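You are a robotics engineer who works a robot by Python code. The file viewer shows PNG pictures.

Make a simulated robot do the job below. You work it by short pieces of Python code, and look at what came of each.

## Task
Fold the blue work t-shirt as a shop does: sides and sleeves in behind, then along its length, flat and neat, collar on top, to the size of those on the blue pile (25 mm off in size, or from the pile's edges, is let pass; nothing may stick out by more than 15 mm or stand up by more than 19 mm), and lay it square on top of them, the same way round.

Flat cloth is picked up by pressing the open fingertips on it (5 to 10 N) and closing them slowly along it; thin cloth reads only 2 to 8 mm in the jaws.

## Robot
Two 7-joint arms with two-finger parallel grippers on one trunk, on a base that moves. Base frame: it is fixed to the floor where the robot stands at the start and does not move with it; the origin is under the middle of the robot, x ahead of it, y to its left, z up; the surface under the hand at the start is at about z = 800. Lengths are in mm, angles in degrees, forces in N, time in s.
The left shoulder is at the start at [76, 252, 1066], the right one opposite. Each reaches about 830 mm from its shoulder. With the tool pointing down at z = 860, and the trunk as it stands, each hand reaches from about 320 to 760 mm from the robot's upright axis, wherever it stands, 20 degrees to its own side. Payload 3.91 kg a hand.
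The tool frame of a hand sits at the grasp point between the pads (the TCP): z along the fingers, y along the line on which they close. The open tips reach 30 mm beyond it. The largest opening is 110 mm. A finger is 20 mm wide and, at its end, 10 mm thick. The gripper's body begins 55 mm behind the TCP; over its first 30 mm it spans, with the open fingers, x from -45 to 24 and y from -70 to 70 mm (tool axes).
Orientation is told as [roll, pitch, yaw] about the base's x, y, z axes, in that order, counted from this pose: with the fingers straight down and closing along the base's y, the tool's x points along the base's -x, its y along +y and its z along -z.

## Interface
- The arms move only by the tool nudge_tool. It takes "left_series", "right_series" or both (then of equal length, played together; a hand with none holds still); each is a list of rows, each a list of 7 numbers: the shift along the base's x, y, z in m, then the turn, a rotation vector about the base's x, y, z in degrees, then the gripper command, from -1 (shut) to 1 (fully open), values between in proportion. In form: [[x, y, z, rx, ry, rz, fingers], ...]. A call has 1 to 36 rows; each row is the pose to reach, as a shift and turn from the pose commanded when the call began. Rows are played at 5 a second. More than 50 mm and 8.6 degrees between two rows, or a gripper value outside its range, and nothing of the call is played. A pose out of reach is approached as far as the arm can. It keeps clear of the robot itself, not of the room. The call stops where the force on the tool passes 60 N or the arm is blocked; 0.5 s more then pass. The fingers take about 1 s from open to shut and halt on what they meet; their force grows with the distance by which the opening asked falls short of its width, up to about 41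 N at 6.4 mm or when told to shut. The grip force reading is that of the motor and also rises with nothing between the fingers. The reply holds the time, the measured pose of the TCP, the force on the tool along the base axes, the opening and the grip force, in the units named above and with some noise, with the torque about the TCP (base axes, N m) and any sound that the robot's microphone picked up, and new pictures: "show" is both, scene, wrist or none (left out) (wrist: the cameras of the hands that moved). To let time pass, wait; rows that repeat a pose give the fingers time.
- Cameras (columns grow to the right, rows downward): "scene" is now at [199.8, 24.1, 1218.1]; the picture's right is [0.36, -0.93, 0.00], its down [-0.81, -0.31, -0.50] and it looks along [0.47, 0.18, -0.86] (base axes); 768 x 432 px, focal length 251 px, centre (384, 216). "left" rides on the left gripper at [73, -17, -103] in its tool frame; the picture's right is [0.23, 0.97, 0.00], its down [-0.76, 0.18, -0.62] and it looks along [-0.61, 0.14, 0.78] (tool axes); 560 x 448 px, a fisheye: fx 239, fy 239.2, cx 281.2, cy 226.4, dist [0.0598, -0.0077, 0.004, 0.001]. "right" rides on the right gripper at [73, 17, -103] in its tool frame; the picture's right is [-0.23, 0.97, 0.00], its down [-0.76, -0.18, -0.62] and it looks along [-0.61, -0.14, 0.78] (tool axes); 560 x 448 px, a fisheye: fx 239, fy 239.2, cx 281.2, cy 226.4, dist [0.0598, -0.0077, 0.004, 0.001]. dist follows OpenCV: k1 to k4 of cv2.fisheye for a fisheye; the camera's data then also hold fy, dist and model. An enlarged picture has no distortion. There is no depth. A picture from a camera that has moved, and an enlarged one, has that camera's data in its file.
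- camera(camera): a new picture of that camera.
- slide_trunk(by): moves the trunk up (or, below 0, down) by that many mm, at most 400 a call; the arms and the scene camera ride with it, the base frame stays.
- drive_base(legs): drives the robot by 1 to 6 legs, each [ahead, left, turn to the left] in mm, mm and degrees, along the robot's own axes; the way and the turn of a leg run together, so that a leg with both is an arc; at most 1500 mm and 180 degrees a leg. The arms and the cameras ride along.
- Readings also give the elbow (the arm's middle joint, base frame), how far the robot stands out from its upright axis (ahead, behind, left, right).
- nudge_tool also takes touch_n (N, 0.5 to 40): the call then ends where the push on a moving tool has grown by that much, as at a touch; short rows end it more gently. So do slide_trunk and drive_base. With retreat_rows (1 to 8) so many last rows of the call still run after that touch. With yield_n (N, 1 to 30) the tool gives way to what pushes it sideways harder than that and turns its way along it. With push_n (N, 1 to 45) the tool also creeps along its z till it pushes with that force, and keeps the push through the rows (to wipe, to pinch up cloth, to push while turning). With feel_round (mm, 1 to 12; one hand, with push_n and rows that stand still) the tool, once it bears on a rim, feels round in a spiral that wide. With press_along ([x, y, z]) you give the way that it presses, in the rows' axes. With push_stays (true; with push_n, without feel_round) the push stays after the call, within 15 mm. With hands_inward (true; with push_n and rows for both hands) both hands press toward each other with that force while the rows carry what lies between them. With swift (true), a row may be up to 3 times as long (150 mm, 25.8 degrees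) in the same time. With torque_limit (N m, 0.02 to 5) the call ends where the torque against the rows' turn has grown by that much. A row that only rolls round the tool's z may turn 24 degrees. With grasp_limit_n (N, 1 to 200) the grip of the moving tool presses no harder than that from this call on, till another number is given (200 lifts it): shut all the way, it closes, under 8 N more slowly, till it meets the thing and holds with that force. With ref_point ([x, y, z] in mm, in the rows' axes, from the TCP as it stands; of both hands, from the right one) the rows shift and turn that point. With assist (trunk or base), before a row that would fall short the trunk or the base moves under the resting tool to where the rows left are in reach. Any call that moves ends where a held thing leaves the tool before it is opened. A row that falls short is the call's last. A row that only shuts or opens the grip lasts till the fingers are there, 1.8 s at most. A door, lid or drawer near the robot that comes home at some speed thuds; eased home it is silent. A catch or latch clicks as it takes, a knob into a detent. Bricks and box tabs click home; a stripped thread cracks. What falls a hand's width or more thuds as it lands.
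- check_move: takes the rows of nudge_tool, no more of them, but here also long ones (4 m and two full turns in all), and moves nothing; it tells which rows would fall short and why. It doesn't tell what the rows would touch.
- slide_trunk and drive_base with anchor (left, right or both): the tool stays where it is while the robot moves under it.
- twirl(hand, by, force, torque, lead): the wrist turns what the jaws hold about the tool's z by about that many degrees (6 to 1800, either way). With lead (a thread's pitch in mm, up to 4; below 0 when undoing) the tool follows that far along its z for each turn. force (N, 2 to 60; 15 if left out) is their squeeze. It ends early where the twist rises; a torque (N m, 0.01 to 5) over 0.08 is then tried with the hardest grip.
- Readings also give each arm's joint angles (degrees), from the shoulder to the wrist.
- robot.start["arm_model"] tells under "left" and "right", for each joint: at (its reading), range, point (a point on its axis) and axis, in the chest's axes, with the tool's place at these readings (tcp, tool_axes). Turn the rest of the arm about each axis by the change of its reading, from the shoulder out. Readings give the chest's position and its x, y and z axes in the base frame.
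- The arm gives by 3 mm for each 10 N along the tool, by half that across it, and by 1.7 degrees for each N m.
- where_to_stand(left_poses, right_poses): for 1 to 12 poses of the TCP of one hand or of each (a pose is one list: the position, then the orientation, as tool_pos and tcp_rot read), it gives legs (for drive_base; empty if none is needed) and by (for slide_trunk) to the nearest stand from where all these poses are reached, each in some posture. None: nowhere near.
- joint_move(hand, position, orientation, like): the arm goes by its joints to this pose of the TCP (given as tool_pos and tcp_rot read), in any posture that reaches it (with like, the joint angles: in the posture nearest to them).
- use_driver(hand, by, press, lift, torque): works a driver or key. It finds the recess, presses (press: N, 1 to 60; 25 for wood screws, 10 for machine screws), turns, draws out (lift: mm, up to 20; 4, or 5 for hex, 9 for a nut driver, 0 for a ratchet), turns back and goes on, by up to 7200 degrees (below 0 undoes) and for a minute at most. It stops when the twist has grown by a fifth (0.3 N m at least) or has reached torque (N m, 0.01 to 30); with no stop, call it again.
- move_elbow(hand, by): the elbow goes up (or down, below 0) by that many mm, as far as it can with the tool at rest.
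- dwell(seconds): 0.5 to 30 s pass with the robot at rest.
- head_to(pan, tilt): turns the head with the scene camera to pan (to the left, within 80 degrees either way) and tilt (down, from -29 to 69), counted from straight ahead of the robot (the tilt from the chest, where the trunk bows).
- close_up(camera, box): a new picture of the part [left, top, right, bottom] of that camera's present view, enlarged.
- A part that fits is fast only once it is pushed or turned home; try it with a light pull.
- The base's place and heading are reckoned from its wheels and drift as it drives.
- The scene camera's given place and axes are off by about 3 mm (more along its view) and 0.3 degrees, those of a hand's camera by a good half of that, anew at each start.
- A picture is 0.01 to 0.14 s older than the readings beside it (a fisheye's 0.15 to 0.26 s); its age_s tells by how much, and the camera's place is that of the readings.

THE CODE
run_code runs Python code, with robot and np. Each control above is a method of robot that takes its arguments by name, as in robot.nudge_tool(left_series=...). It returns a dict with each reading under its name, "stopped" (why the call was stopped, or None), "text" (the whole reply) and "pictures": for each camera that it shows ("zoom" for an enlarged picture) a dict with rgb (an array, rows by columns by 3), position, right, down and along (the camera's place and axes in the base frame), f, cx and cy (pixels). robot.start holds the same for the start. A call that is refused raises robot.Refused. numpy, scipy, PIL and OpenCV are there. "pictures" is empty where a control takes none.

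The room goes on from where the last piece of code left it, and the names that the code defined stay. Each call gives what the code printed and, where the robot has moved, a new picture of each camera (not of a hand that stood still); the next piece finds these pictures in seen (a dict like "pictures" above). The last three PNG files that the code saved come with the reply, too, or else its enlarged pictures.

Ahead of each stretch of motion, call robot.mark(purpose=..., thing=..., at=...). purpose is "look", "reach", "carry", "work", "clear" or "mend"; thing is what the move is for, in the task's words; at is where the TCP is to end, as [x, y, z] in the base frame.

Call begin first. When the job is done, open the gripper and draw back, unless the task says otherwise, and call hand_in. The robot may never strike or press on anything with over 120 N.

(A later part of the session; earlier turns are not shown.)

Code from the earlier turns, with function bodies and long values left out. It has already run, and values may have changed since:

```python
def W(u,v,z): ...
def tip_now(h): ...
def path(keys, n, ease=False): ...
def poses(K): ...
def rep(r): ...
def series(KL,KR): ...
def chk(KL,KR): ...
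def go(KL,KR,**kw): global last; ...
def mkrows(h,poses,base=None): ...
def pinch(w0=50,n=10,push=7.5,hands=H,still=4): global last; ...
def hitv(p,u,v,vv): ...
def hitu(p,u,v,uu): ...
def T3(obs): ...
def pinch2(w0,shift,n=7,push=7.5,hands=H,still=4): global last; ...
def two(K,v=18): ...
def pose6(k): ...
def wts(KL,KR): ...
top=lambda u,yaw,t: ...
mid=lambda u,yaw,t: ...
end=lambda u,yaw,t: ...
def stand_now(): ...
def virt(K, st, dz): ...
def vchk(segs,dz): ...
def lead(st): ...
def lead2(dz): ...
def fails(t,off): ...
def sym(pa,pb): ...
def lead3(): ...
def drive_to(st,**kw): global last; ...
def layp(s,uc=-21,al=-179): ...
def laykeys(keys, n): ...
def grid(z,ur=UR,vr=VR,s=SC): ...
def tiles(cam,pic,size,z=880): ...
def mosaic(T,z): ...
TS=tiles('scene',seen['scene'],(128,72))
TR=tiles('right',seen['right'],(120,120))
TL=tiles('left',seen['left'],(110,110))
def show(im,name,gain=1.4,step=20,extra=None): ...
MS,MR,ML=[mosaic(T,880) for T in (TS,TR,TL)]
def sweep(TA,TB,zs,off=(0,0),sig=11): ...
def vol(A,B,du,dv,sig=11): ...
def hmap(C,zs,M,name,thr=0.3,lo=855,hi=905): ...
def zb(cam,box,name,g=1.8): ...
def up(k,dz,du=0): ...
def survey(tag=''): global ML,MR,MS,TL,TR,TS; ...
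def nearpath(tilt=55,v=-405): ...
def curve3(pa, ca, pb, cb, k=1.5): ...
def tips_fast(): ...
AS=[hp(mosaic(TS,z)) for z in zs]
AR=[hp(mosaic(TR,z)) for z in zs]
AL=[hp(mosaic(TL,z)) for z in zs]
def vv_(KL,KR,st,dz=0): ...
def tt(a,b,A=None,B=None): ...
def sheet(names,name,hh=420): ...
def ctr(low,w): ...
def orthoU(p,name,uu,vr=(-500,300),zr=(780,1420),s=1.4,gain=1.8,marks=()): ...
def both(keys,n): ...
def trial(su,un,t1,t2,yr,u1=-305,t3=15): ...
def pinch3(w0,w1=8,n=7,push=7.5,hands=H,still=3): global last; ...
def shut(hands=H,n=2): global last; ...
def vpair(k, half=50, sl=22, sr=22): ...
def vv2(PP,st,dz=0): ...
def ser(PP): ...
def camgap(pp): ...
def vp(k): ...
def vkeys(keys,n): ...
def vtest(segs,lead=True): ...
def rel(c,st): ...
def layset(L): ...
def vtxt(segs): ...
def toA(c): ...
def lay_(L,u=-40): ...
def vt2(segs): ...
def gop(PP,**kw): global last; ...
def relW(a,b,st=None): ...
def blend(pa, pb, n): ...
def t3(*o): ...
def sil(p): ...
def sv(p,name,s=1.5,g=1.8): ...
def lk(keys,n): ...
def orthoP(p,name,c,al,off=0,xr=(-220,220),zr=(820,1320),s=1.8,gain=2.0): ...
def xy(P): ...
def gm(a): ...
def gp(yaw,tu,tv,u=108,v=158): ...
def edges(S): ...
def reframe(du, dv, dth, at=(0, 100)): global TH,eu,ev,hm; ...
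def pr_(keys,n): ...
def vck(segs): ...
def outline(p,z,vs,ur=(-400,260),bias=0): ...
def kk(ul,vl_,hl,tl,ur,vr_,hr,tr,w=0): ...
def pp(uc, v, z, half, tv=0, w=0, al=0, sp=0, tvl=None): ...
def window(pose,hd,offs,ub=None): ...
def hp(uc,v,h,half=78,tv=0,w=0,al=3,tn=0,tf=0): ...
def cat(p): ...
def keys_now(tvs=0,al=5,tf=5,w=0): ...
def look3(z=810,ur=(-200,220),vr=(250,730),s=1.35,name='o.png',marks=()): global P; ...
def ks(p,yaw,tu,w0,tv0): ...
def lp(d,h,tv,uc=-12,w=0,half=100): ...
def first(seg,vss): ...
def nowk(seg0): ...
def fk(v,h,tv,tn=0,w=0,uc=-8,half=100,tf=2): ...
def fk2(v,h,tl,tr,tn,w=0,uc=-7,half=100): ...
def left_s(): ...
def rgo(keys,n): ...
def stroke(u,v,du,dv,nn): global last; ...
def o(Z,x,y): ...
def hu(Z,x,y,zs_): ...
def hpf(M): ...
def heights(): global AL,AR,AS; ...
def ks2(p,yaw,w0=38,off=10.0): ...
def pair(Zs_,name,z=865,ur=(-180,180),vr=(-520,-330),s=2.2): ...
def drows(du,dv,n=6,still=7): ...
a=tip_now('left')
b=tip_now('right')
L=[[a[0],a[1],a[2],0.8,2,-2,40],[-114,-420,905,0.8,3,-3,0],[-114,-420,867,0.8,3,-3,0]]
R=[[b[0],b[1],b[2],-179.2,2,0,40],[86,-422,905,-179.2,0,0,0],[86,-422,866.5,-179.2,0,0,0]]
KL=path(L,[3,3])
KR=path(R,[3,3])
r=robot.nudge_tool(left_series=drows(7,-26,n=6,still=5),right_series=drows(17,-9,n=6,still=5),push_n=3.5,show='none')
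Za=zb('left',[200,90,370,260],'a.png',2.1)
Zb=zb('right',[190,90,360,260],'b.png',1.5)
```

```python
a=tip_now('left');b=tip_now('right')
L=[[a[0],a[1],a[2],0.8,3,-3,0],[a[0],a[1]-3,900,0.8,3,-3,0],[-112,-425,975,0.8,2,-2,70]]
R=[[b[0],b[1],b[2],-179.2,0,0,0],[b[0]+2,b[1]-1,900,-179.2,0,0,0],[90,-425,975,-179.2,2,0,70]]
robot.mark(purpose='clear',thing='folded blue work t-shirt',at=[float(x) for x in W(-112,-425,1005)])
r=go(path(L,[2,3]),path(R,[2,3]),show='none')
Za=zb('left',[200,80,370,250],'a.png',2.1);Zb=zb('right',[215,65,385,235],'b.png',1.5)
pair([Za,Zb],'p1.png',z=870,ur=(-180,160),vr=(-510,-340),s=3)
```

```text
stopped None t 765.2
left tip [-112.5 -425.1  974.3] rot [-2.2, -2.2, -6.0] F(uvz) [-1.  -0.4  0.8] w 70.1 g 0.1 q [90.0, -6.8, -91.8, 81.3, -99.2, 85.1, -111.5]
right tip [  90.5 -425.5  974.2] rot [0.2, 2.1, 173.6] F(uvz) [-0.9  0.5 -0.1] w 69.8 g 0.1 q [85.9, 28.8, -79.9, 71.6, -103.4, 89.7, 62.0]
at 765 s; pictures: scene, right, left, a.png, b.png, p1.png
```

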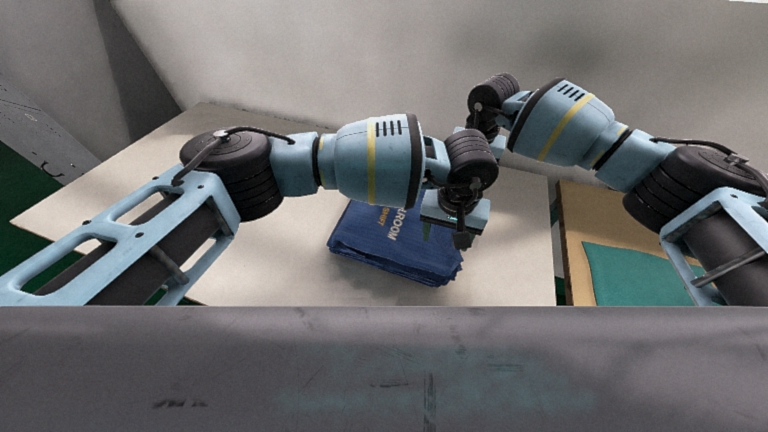

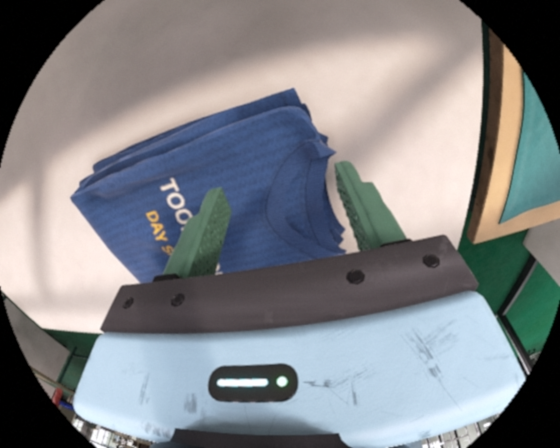

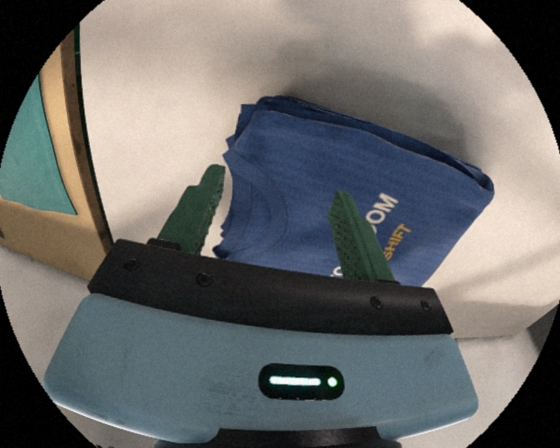

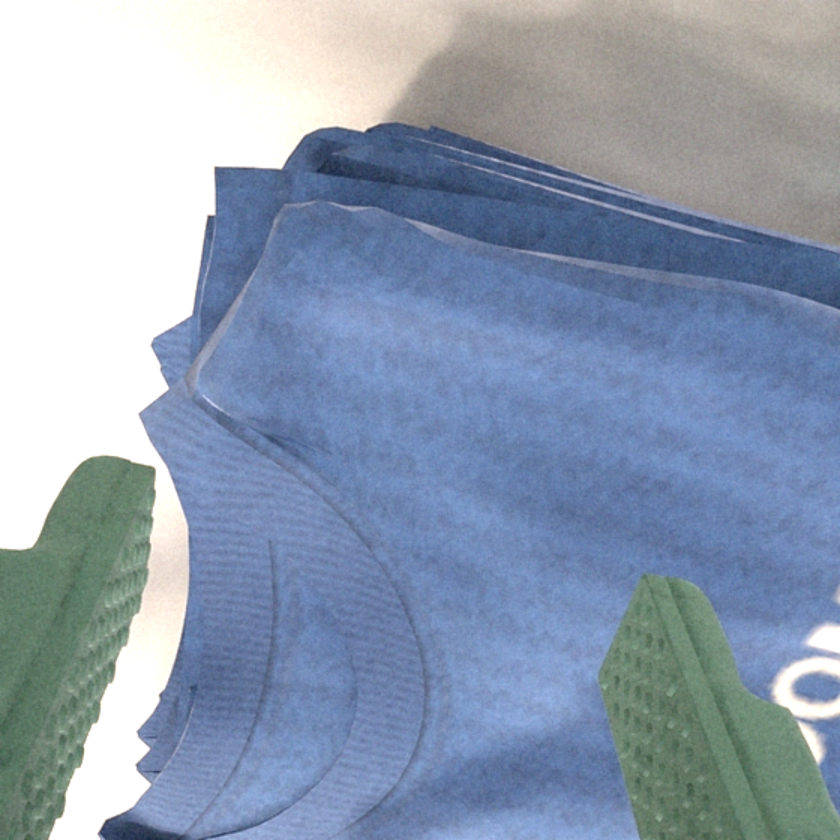

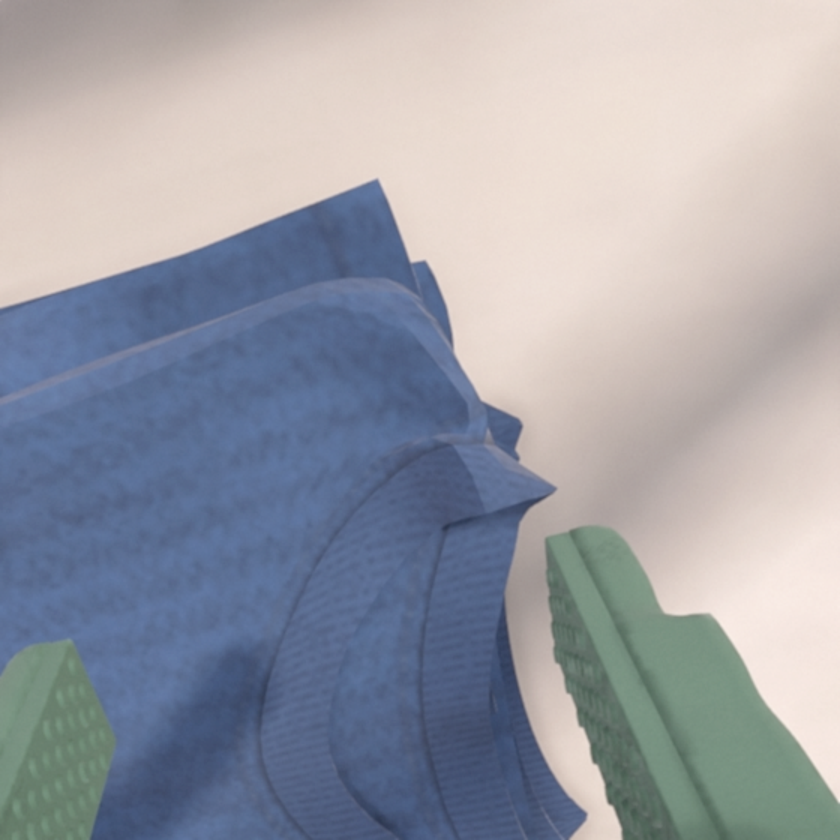

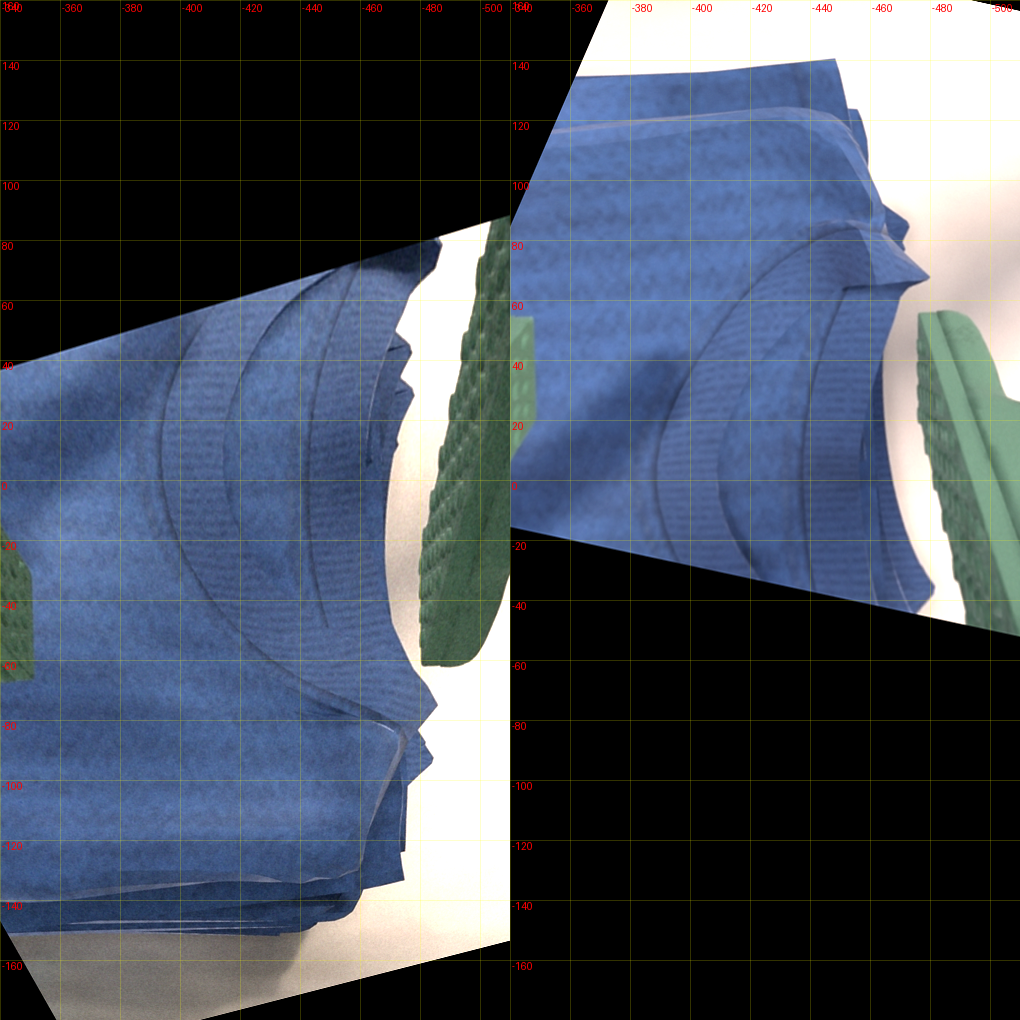

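```python
a=tip_now('left');b=tip_now('right')
L=[[a[0],a[1],a[2],0.8,2,-2,70],[-112,-442,905,0.8,3,-3,0],[-112,-442,867,0.8,3,-3,0]]
R=[[b[0],b[1],b[2],-179.2,2,0,70],[101,-432,905,-179.2,0,0,0],[101,-432,866.5,-179.2,0,0,0]]
KL=path(L,[5,3]);KR=path(R,[5,3]); t=chk(KL,KR)
robot.mark(purpose='mend',thing='shoulders of the folded blue work t-shirt',at=[float(x) for x in W(-108,-458,896)])
r=go(KL,KR,show='none')
r=robot.nudge_tool(left_series=drows(4,-16,n=4,still=4),right_series=drows(12,-5,n=4,still=4),push_n=3.2,show='none'); last=r; rep(r)
a=tip_now('left');b=tip_now('right')
L=[[a[0],a[1],a[2],0.8,3,-3,0],[a[0],a[1],900,0.8,3,-3,0],[-112,-425,975,0.8,2,-2,70]]
R=[[b[0],b[1],b[2],-179.2,0,0,0],[b[0],b[1],900,-179.2,0,0,0],[90,-425,975,-179.2,2,0,70]]
robot.mark(purpose='clear',thing='folded blue work t-shirt',at=[float(x) for x in W(-112,-425,1005)])
r=go(path(L,[2,3]),path(R,[2,3]),show='none')
Za=zb('left',[200,80,370,250],'a.png',2.1);Zb=zb('right',[215,65,385,235],'b.png',1.5)
pair([Za,Zb],'p1.png',z=870,ur=(-180,160),vr=(-510,-340),s=3)
```

```text
every row is in reach
stopped None t 767.2
left tip [-111.  -442.5  867.8] rot [-2.7, -2.9, -6.5] F(uvz) [-1.1  0.1  2.5] w 0.0 g 28.3 q [80.4, -11.0, -99.9, 71.8, -106.3, 75.1, -114.4]
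right tip [ 102.  -432.7  867. ] rot [0.0, 0.4, 173.6] F(uvz) [-1.4  0.4  1.3] w 0.0 g 29.2 q [77.6, 24.1, -82.0, 57.9, -105.8, 79.4, 54.2]
stopped None t 769.4
left tip [-107.9 -457.9  867.3] rot [-2.6, -2.9, -6.5] F(uvz) [-0.9  0.8  1.9] w 0.0 g 28.3 q [80.1, -13.9, -99.9, 68.3, -106.1, 75.2, -114.9]
right tip [ 112.8 -436.5  865.8] rot [-0.2, 0.1, 173.7] F(uvz) [-2.8  1.1  1.9] w 0.0 g 28.5 q [77.9, 23.0, -81.7, 53.7, -105.1, 79.1, 50.9]
stopped None t 771.0
left tip [-112.  -425.9  974.3] rot [-2.3, -2.0, -6.2] F(uvz) [-0.8 -0.7  0.4] w 69.9 g 0.1 q [90.4, -7.0, -92.3, 80.8, -98.3, 84.6, -111.8]
right tip [  90.5 -425.7  974.1] rot [0.2, 2.1, 173.6] F(uvz) [-1.   0.2 -0.2] w 69.8 g 0.1 q [85.8, 28.8, -79.7, 71.5, -103.5, 89.9, 61.9]
at 771 s; pictures: scene, a.png, b.png, p1.png
```

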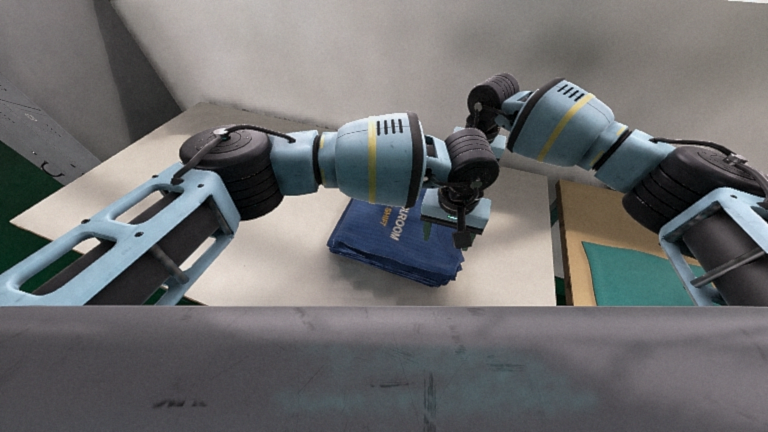

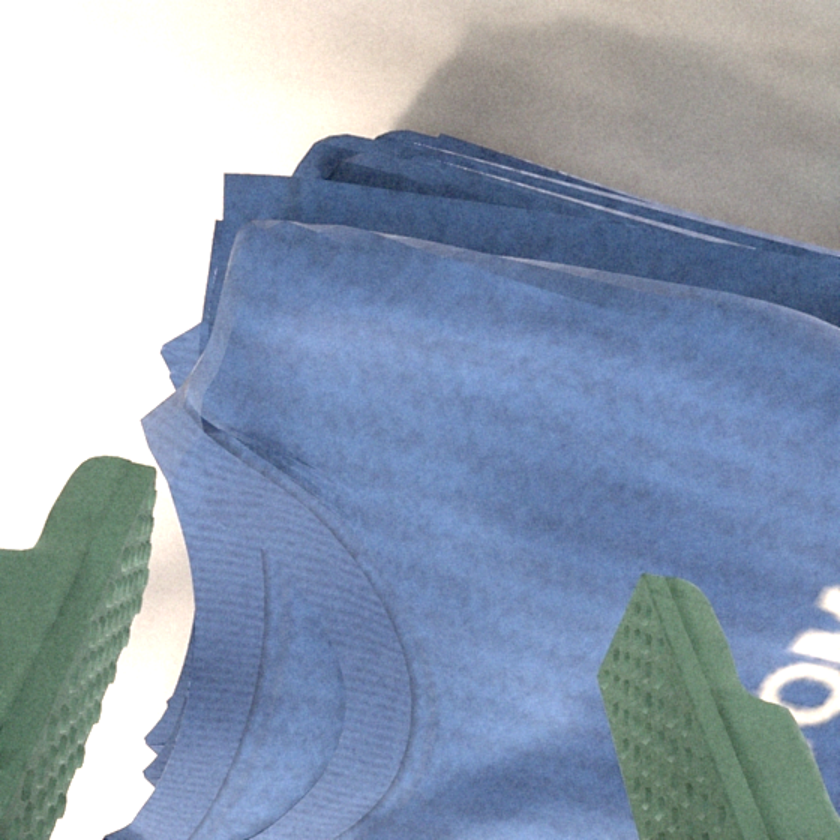

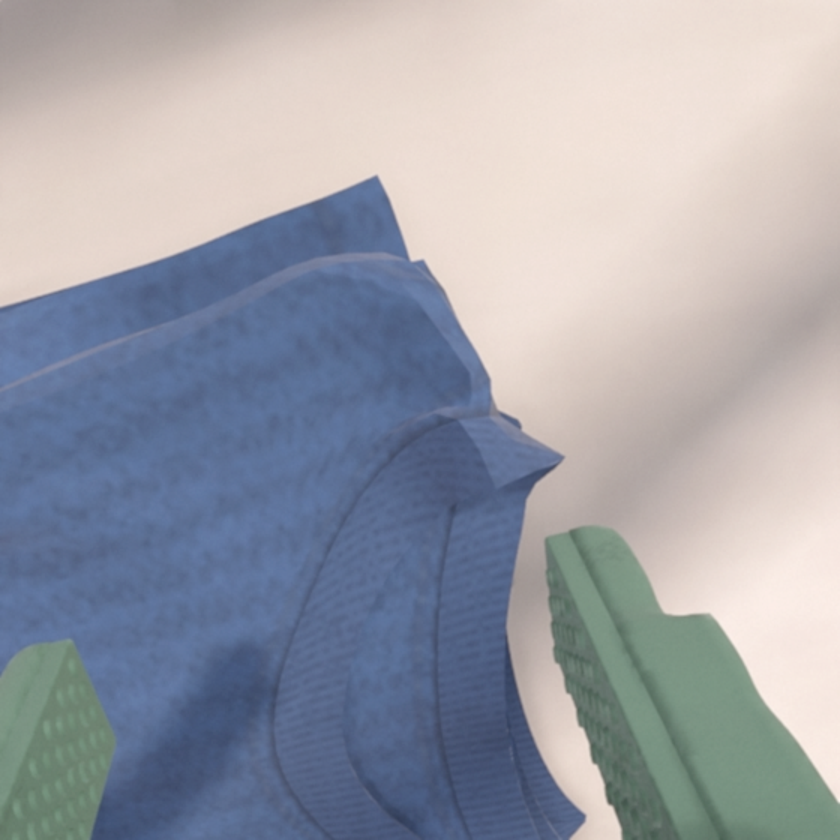

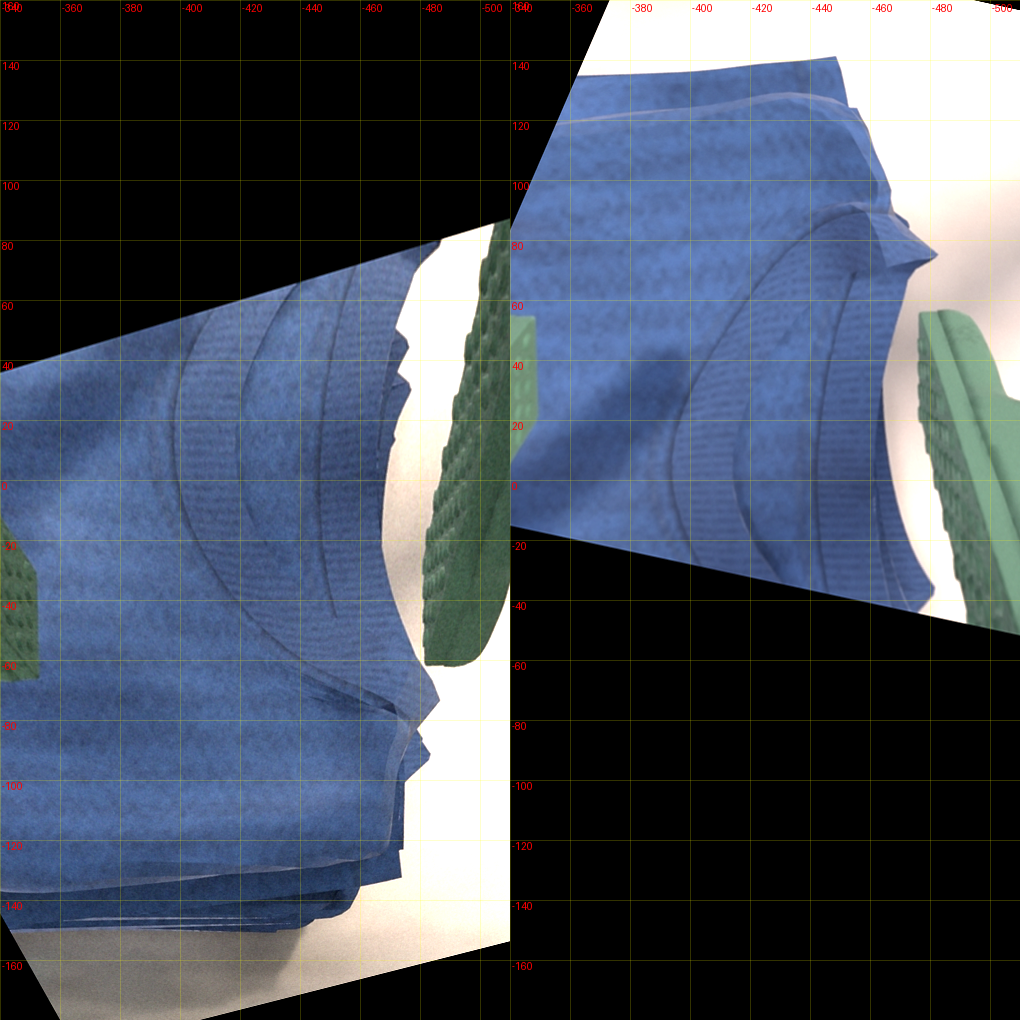

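```python
a=tip_now('left');b=tip_now('right')
L=[[a[0],a[1],a[2],0.8,2,-2,70],[-100,-405,1060,0.8,0,0,50]]
R=[[b[0],b[1],b[2],-179.2,2,0,70],[75,-405,1060,-179.2,2,0,50]]
KL=path(L,[4]);KR=path(R,[4]); t=chk(KL,KR)
robot.mark(purpose='clear',thing='folded blue work t-shirt',at=[float(x) for x in W(-100,-50,1090)])
r=go(KL,KR,show='none')
drive_to([-507,-80,21.2])
survey()
```

```text
every row is in reach
stopped None t 772.4
left tip [ -99.7 -404.3 1060.4] rot [-0.1, -0.1, -6.1] F(uvz) [-1.1 -0.3  0.4] w 50.1 g 0.1 q [98.5, -6.6, -86.2, 78.0, -90.5, 93.6, -115.4]
right tip [  75.7 -405.5 1059.9] rot [0.3, 1.8, 173.6] F(uvz) [-0.9  0.3  0.2] w 50.1 g 0.2 q [93.0, 26.8, -76.8, 73.7, -99.3, 98.6, 65.7]
leg [127.4 331.2  -0. ]
stopped None t 776.0
left tip [-101.5  -44.2 1060. ] rot [-0.1, -0.1, -5.9] F(uvz) [-0.8 -0.3  0.5] w 50.1 g 0.0 q [98.4, -6.7, -86.2, 77.9, -90.5, 93.6, -115.5]
right tip [  73.5  -44.5 1059.7] rot [0.3, 1.8, 173.9] F(uvz) [-0.9  0.3  0. ] w 50.1 g 0.1 q [93.0, 26.8, -76.9, 73.6, -99.3, 98.6, 65.7]
stand [-511.8  -73.8   21.4]
[array([-426.5,  -43.1, 1432.6]), array([ 142.3,  -59.4, 1194.8]), array([-174.5,  -62.5, 1193.3])]
at 776 s; pictures: scene, right, left, o1.png, o2.png, o3.png
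```

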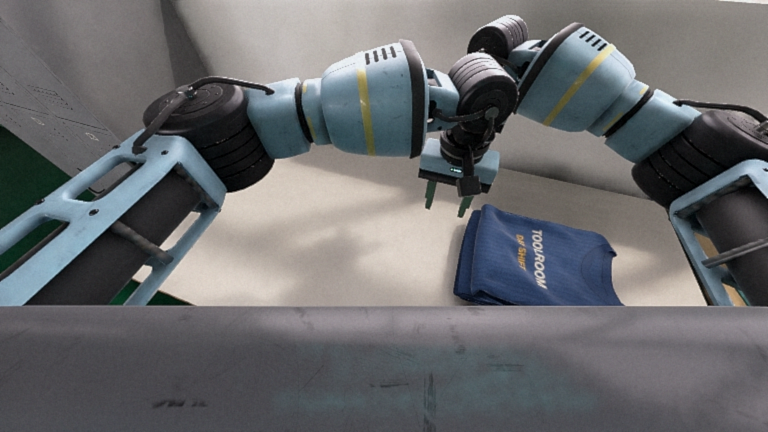

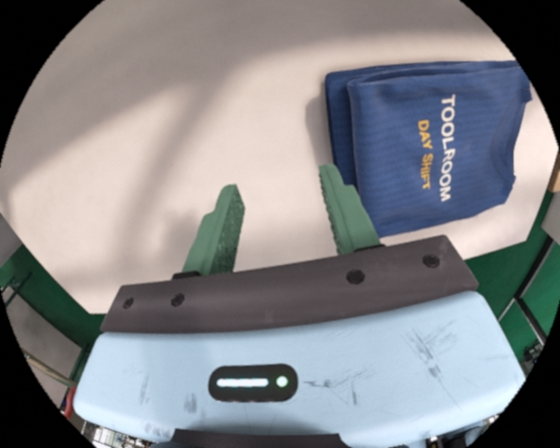

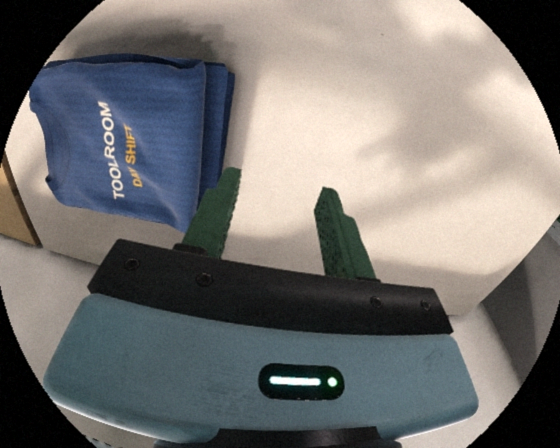

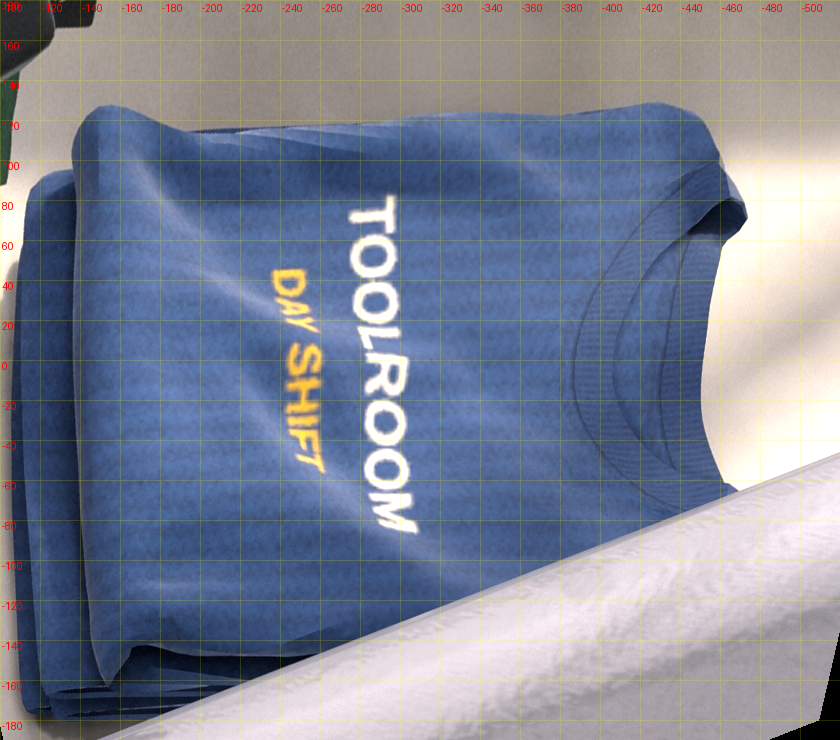

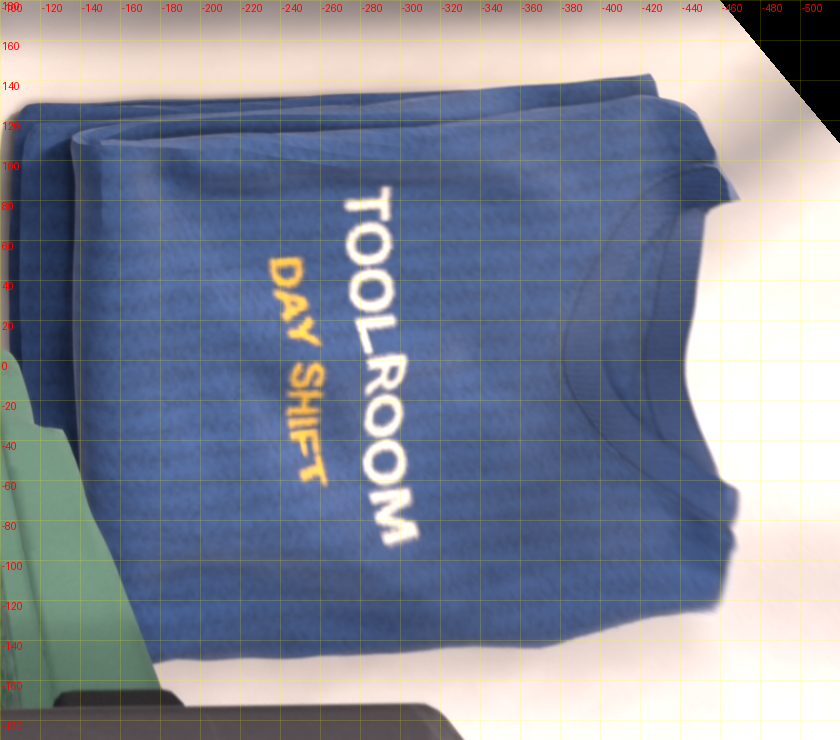

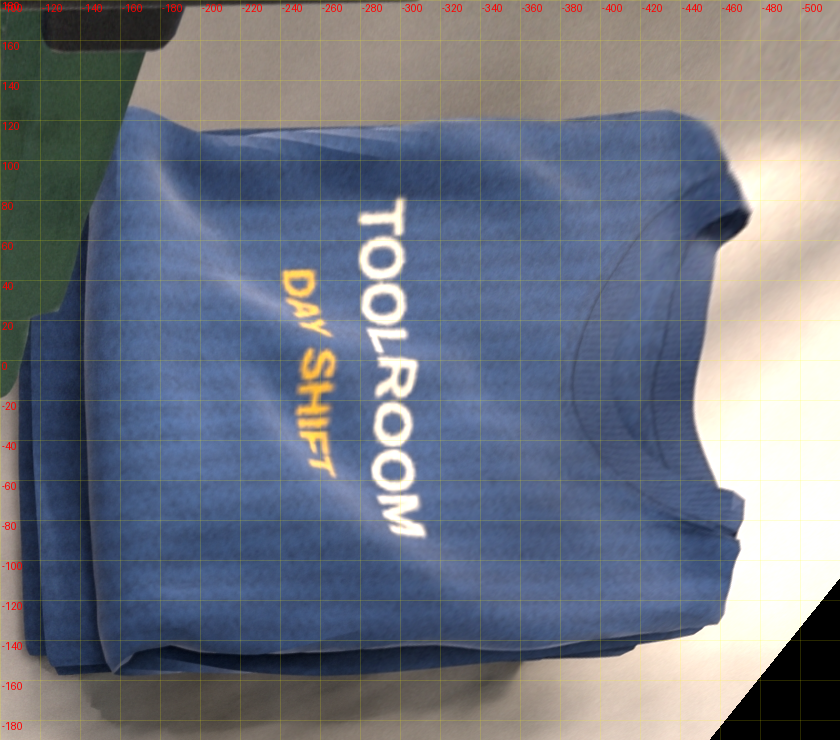

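```python
zs=np.arange(846,916,1.5)
def heights2(reg=np.s_[:,150:620,180:680]):
    global AS,AR,AL
    AS=[hpf(mosaic(TS,z)) for z in zs]; AR=[hpf(mosaic(TR,z)) for z in zs]; AL=[hpf(mosaic(TL,z)) for z in zs]
    out={}
    for nm,A,B in (('RL',AR,AL),('RS',AR,AS)):
        sc={dv:float(vol(A,B,0,dv)[reg].max(0).mean()) for dv in range(-20,21,2)}; b=max(sc,key=sc.get); print(nm,b,round(sc[b],2))
        out[nm]=vol(A,B,0,b,sig=12)
    return out
Cs=heights2()
Z1,ok1=hmap(Cs['RL'],zs,MR,'o1.png',lo=860,hi=910); Z2,ok2=hmap(Cs['RS'],zs,MR,'o2.png',lo=860,hi=910)
Zs=zb('scene',[445,195,545,310],'z.png',2.0)
```

```text
RL -10 0.57
RS 0 0.57
median 874.5 [849.  867.  889.5 909.  913.5]
median 876.0 [850.5 871.5 889.5 906.  912. ]
at 776 s; pictures: o1.png, o2.png, z.png
```

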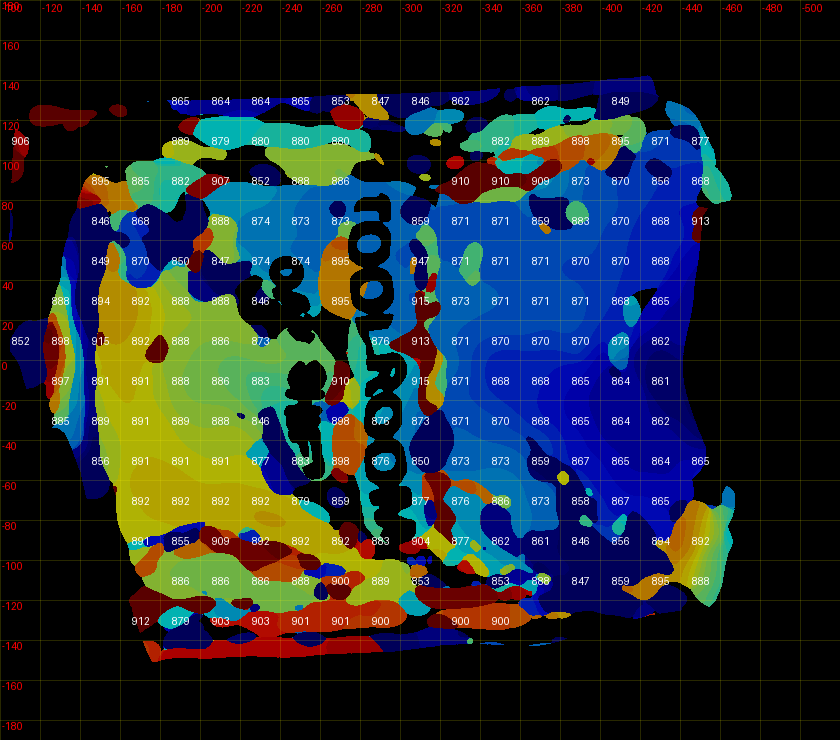

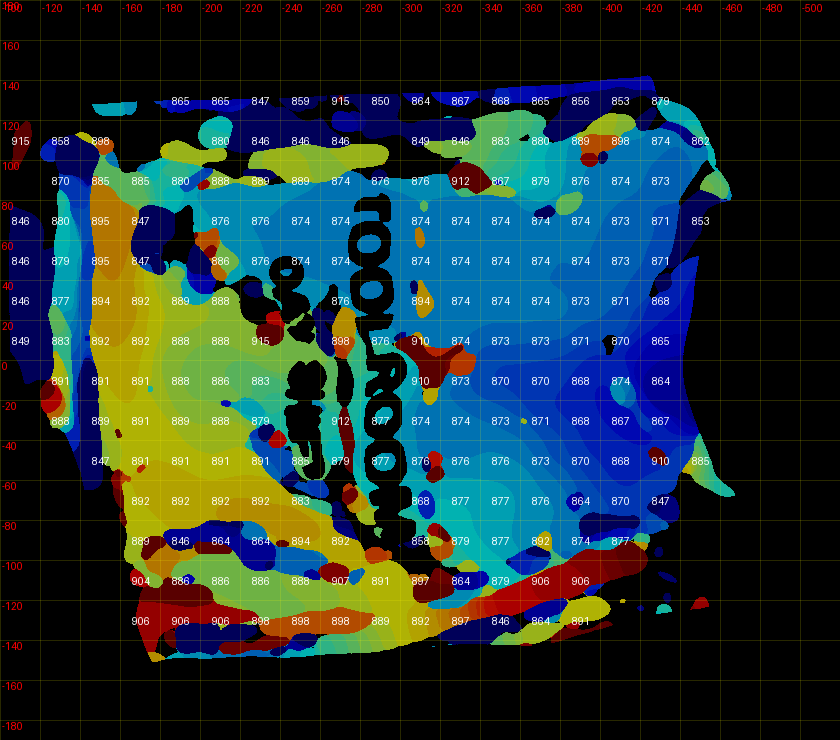

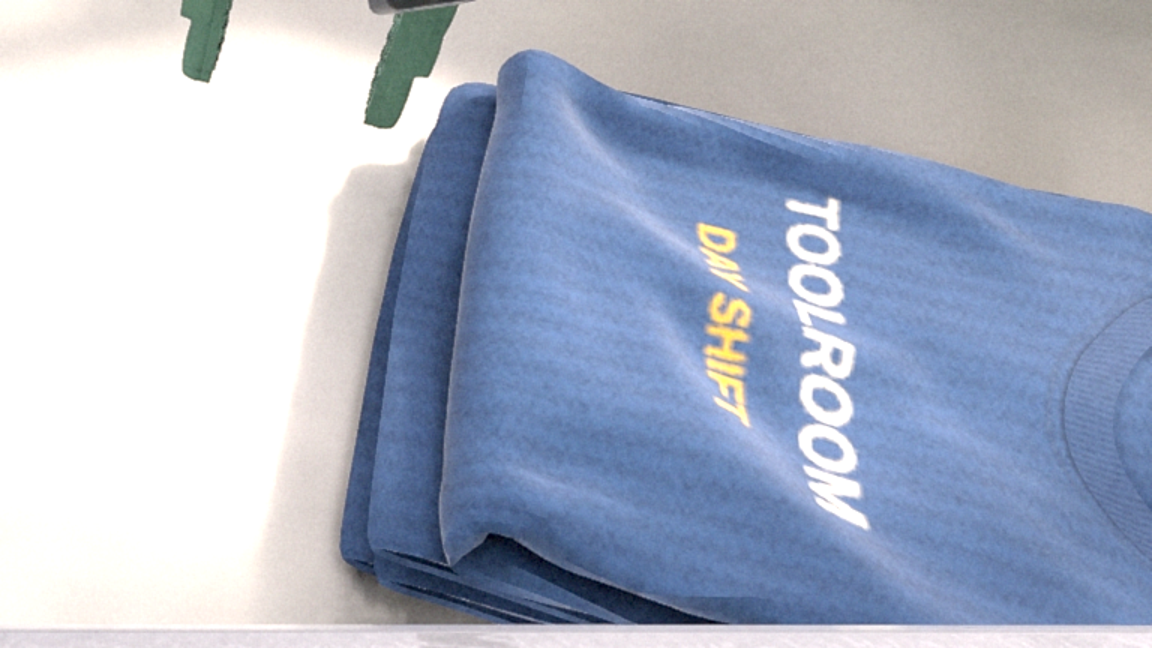

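```python
def pat(pl,pr,first=False,f=12,hold=6,nn=3):
    global last
    a=tip_now('left');b=tip_now('right')
    wl=last['left_gripper_width']; wr=last['right_gripper_width']
    L=[[a[0],a[1],a[2],0.8,0,0,wl if first else 0],[pl[0],pl[1],908,0.8,0,0,0],[pl[0],pl[1],870,0.8,0,0,0]]
    R=[[b[0],b[1],b[2],-179.2,0,0,wr if first else 0],[pr[0],pr[1],908,-179.2,0,0,0],[pr[0],pr[1],870,-179.2,0,0,0]]
    KL=path(L,[nn,3]);KR=path(R,[nn,3]); t=robot.check_move(**series(KL,KR))['text']
    if 'every row' not in t: print(t); return False
    robot.mark(purpose='work',thing='fold of the folded blue work t-shirt',at=[float(x) for x in W(pl[0],pl[1],896)])
    go(KL,KR,show='none')
    rows=[[0,0,0,0,0,0,-1]]*hold
    r=robot.nudge_tool(left_series=rows,right_series=rows,push_n=f,show='none'); last=r; rep(r)
    a=tip_now('left');b=tip_now('right')
    go(path([[a[0],a[1],a[2],0.8,0,0,0],[a[0],a[1],908,0.8,0,0,0]],[2]),path([[b[0],b[1],b[2],-179.2,0,0,0],[b[0],b[1],908,-179.2,0,0,0]],[2]),show='none')
    return True
pat((-62,-156),(92,-152),first=True,nn=6)
zb('left',[170,70,400,280],'a.png',2.0);zb('right',[170,70,400,280],'b.png',1.6);zb('scene',[430,180,560,310],'z.png',2.0);
```

```text
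left hand would fall short: row 4, 5, 6, 7, 8, 9 (row 4: the arm would meet the robot's body; short by 28.0 mm and 0.0 degrees; no clear posture reaches the last pose from here; it does with the base 0.0 mm ahead and -100.0 to the left; it does with the tool turned by [-23.0, -19.0, 0.0] degrees about the base axes; with assist the robot looks for a place from which the rows are in reach)
at 776 s; pictures: scene, a.png, b.png, z.png
```

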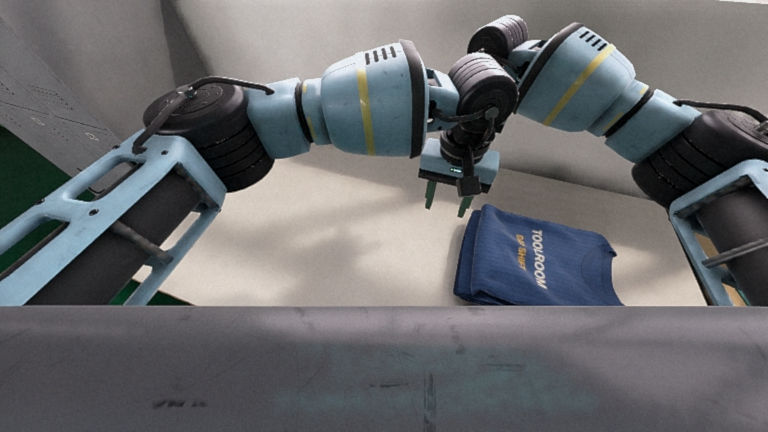

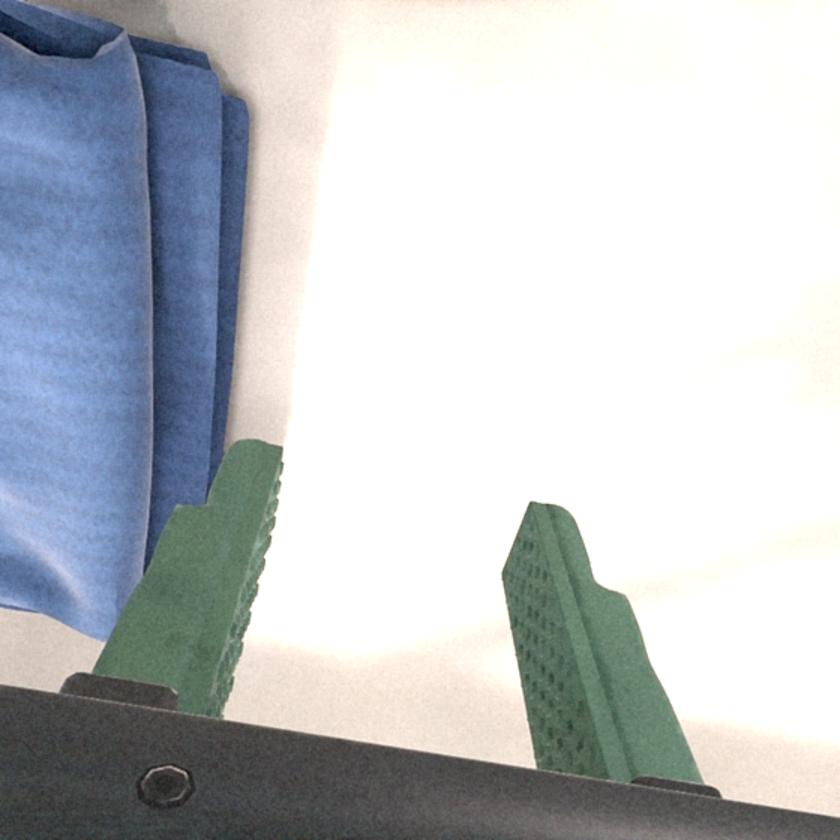

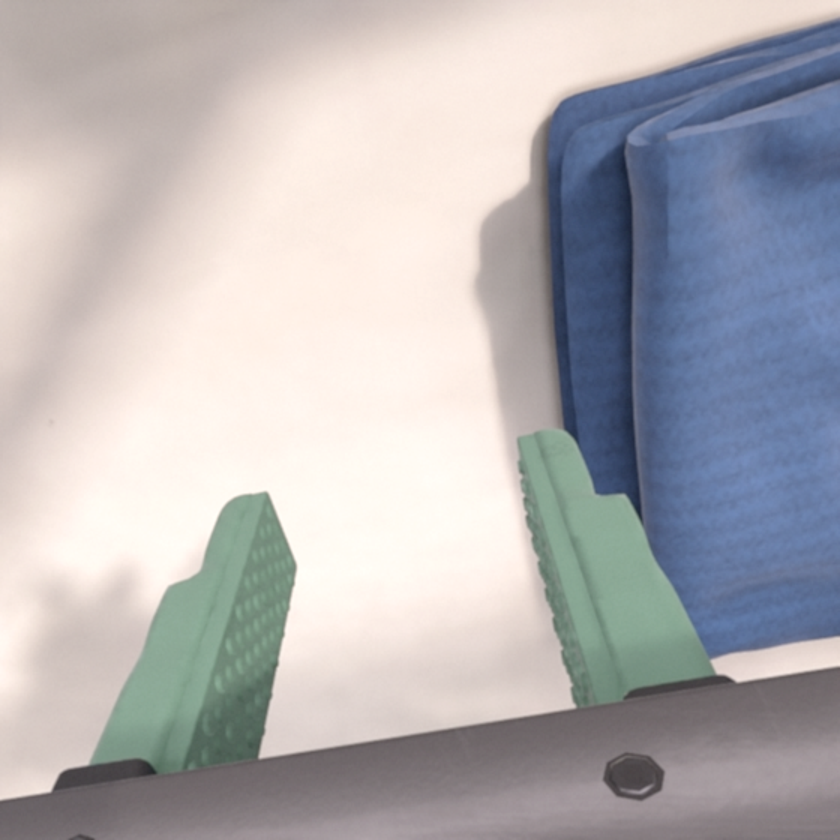

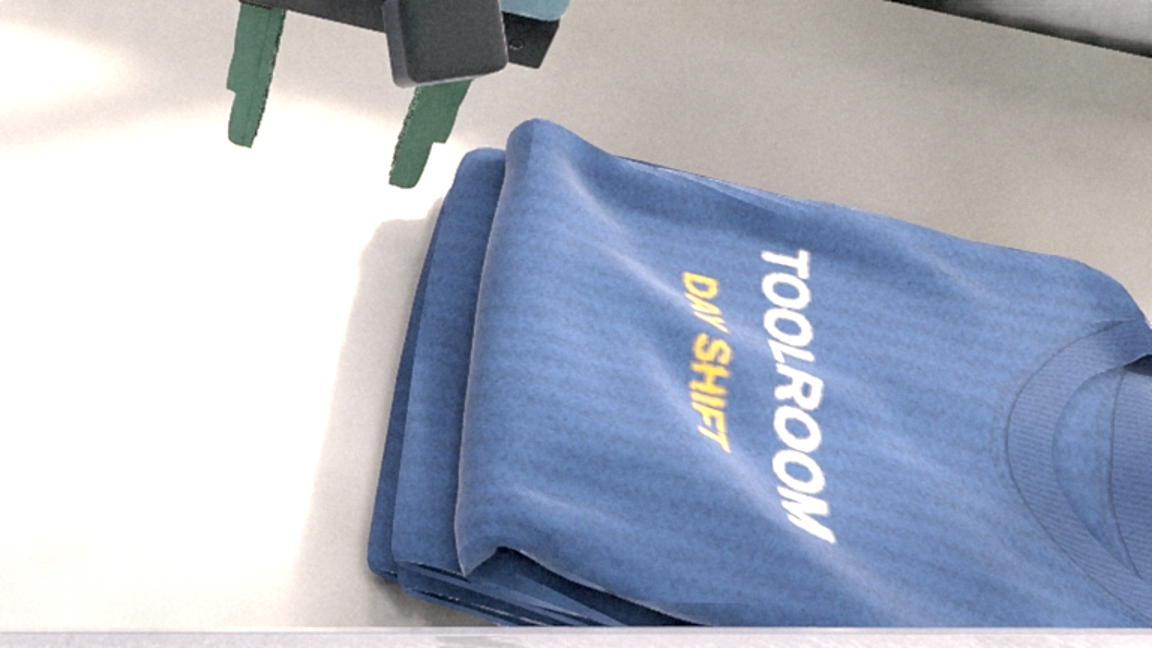

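```python
robot.mark(purpose='reach',thing='fold of the folded blue work t-shirt',at=[float(x) for x in W(-100,-160,1090)])
drive_to([-507,-188,21.2])
pat((-62,-157),(92,-153),first=True,nn=5)
zb('left',[170,70,400,280],'a.png',2.0);zb('right',[170,70,400,280],'b.png',1.6);zb('scene',[400,190,560,310],'z.png',2.0);
```

```text
leg [ -37.  -108.1   -0.2]
stopped None t 777.8
left tip [ -98.1 -158.  1060.1] rot [-0.1, -0.1, -5.9] F(uvz) [-1.  -0.4  0.7] w 50.1 g 0.1 q [98.5, -6.7, -86.2, 77.9, -90.5, 93.6, -115.5]
right tip [  76.8 -158.7 1060.2] rot [0.4, 1.8, 173.8] F(uvz) [-1.3  0.6  0.1] w 50.1 g 0.1 q [92.9, 26.8, -76.8, 73.7, -99.3, 98.6, 65.7]
stand [-504.  -190.9   21.2]
stopped None t 779.7
left tip [ -61.6 -158.5  870.6] rot [0.1, 0.1, -6.5] F(uvz) [-1.  -0.1  2.4] w 0.0 g 30.1 q [81.7, -13.8, -98.7, 56.1, -100.7, 77.5, -128.2]
right tip [  92.2 -154.1  870.1] rot [0.0, -0.2, 173.8] F(uvz) [-1.   0.7  1.3] w 0.0 g 29.2 q [78.1, 19.7, -82.0, 55.5, -106.0, 80.4, 56.1]
stopped None t 781.2
left tip [ -62.4 -158.4  864.9] rot [-0.1, 0.1, -6.4] F(uvz) [-0.1  1.5 12.1] w 0.0 g 29.8 q [81.0, -14.1, -99.0, 55.1, -100.9, 76.9, -128.7]
right tip [  92.2 -153.7  864.6] rot [-0.1, -0.2, 173.8] F(uvz) [-1.3  0.2 12.2] w 0.0 g 29.2 q [77.6, 19.1, -82.0, 54.2, -106.1, 79.7, 55.3]
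stopped None t 782.1
left tip [ -61.2 -158.2  903.9] rot [0.2, -0.2, -6.4] F(uvz) [-1.1 -0.3  0.6] w 0.0 g 30.0 q [85.2, -12.4, -97.1, 60.4, -99.3, 80.2, -126.0]
right tip [  92.9 -154.7  902.8] rot [-0.2, 0.2, 173.3] F(uvz) [-1.3  0.2 -0.2] w 0.0 g 29.0 q [80.6, 21.8, -81.2, 60.1, -105.3, 83.6, 58.7]
at 782 s; pictures: scene, right, left, a.png, b.png, z.png
```

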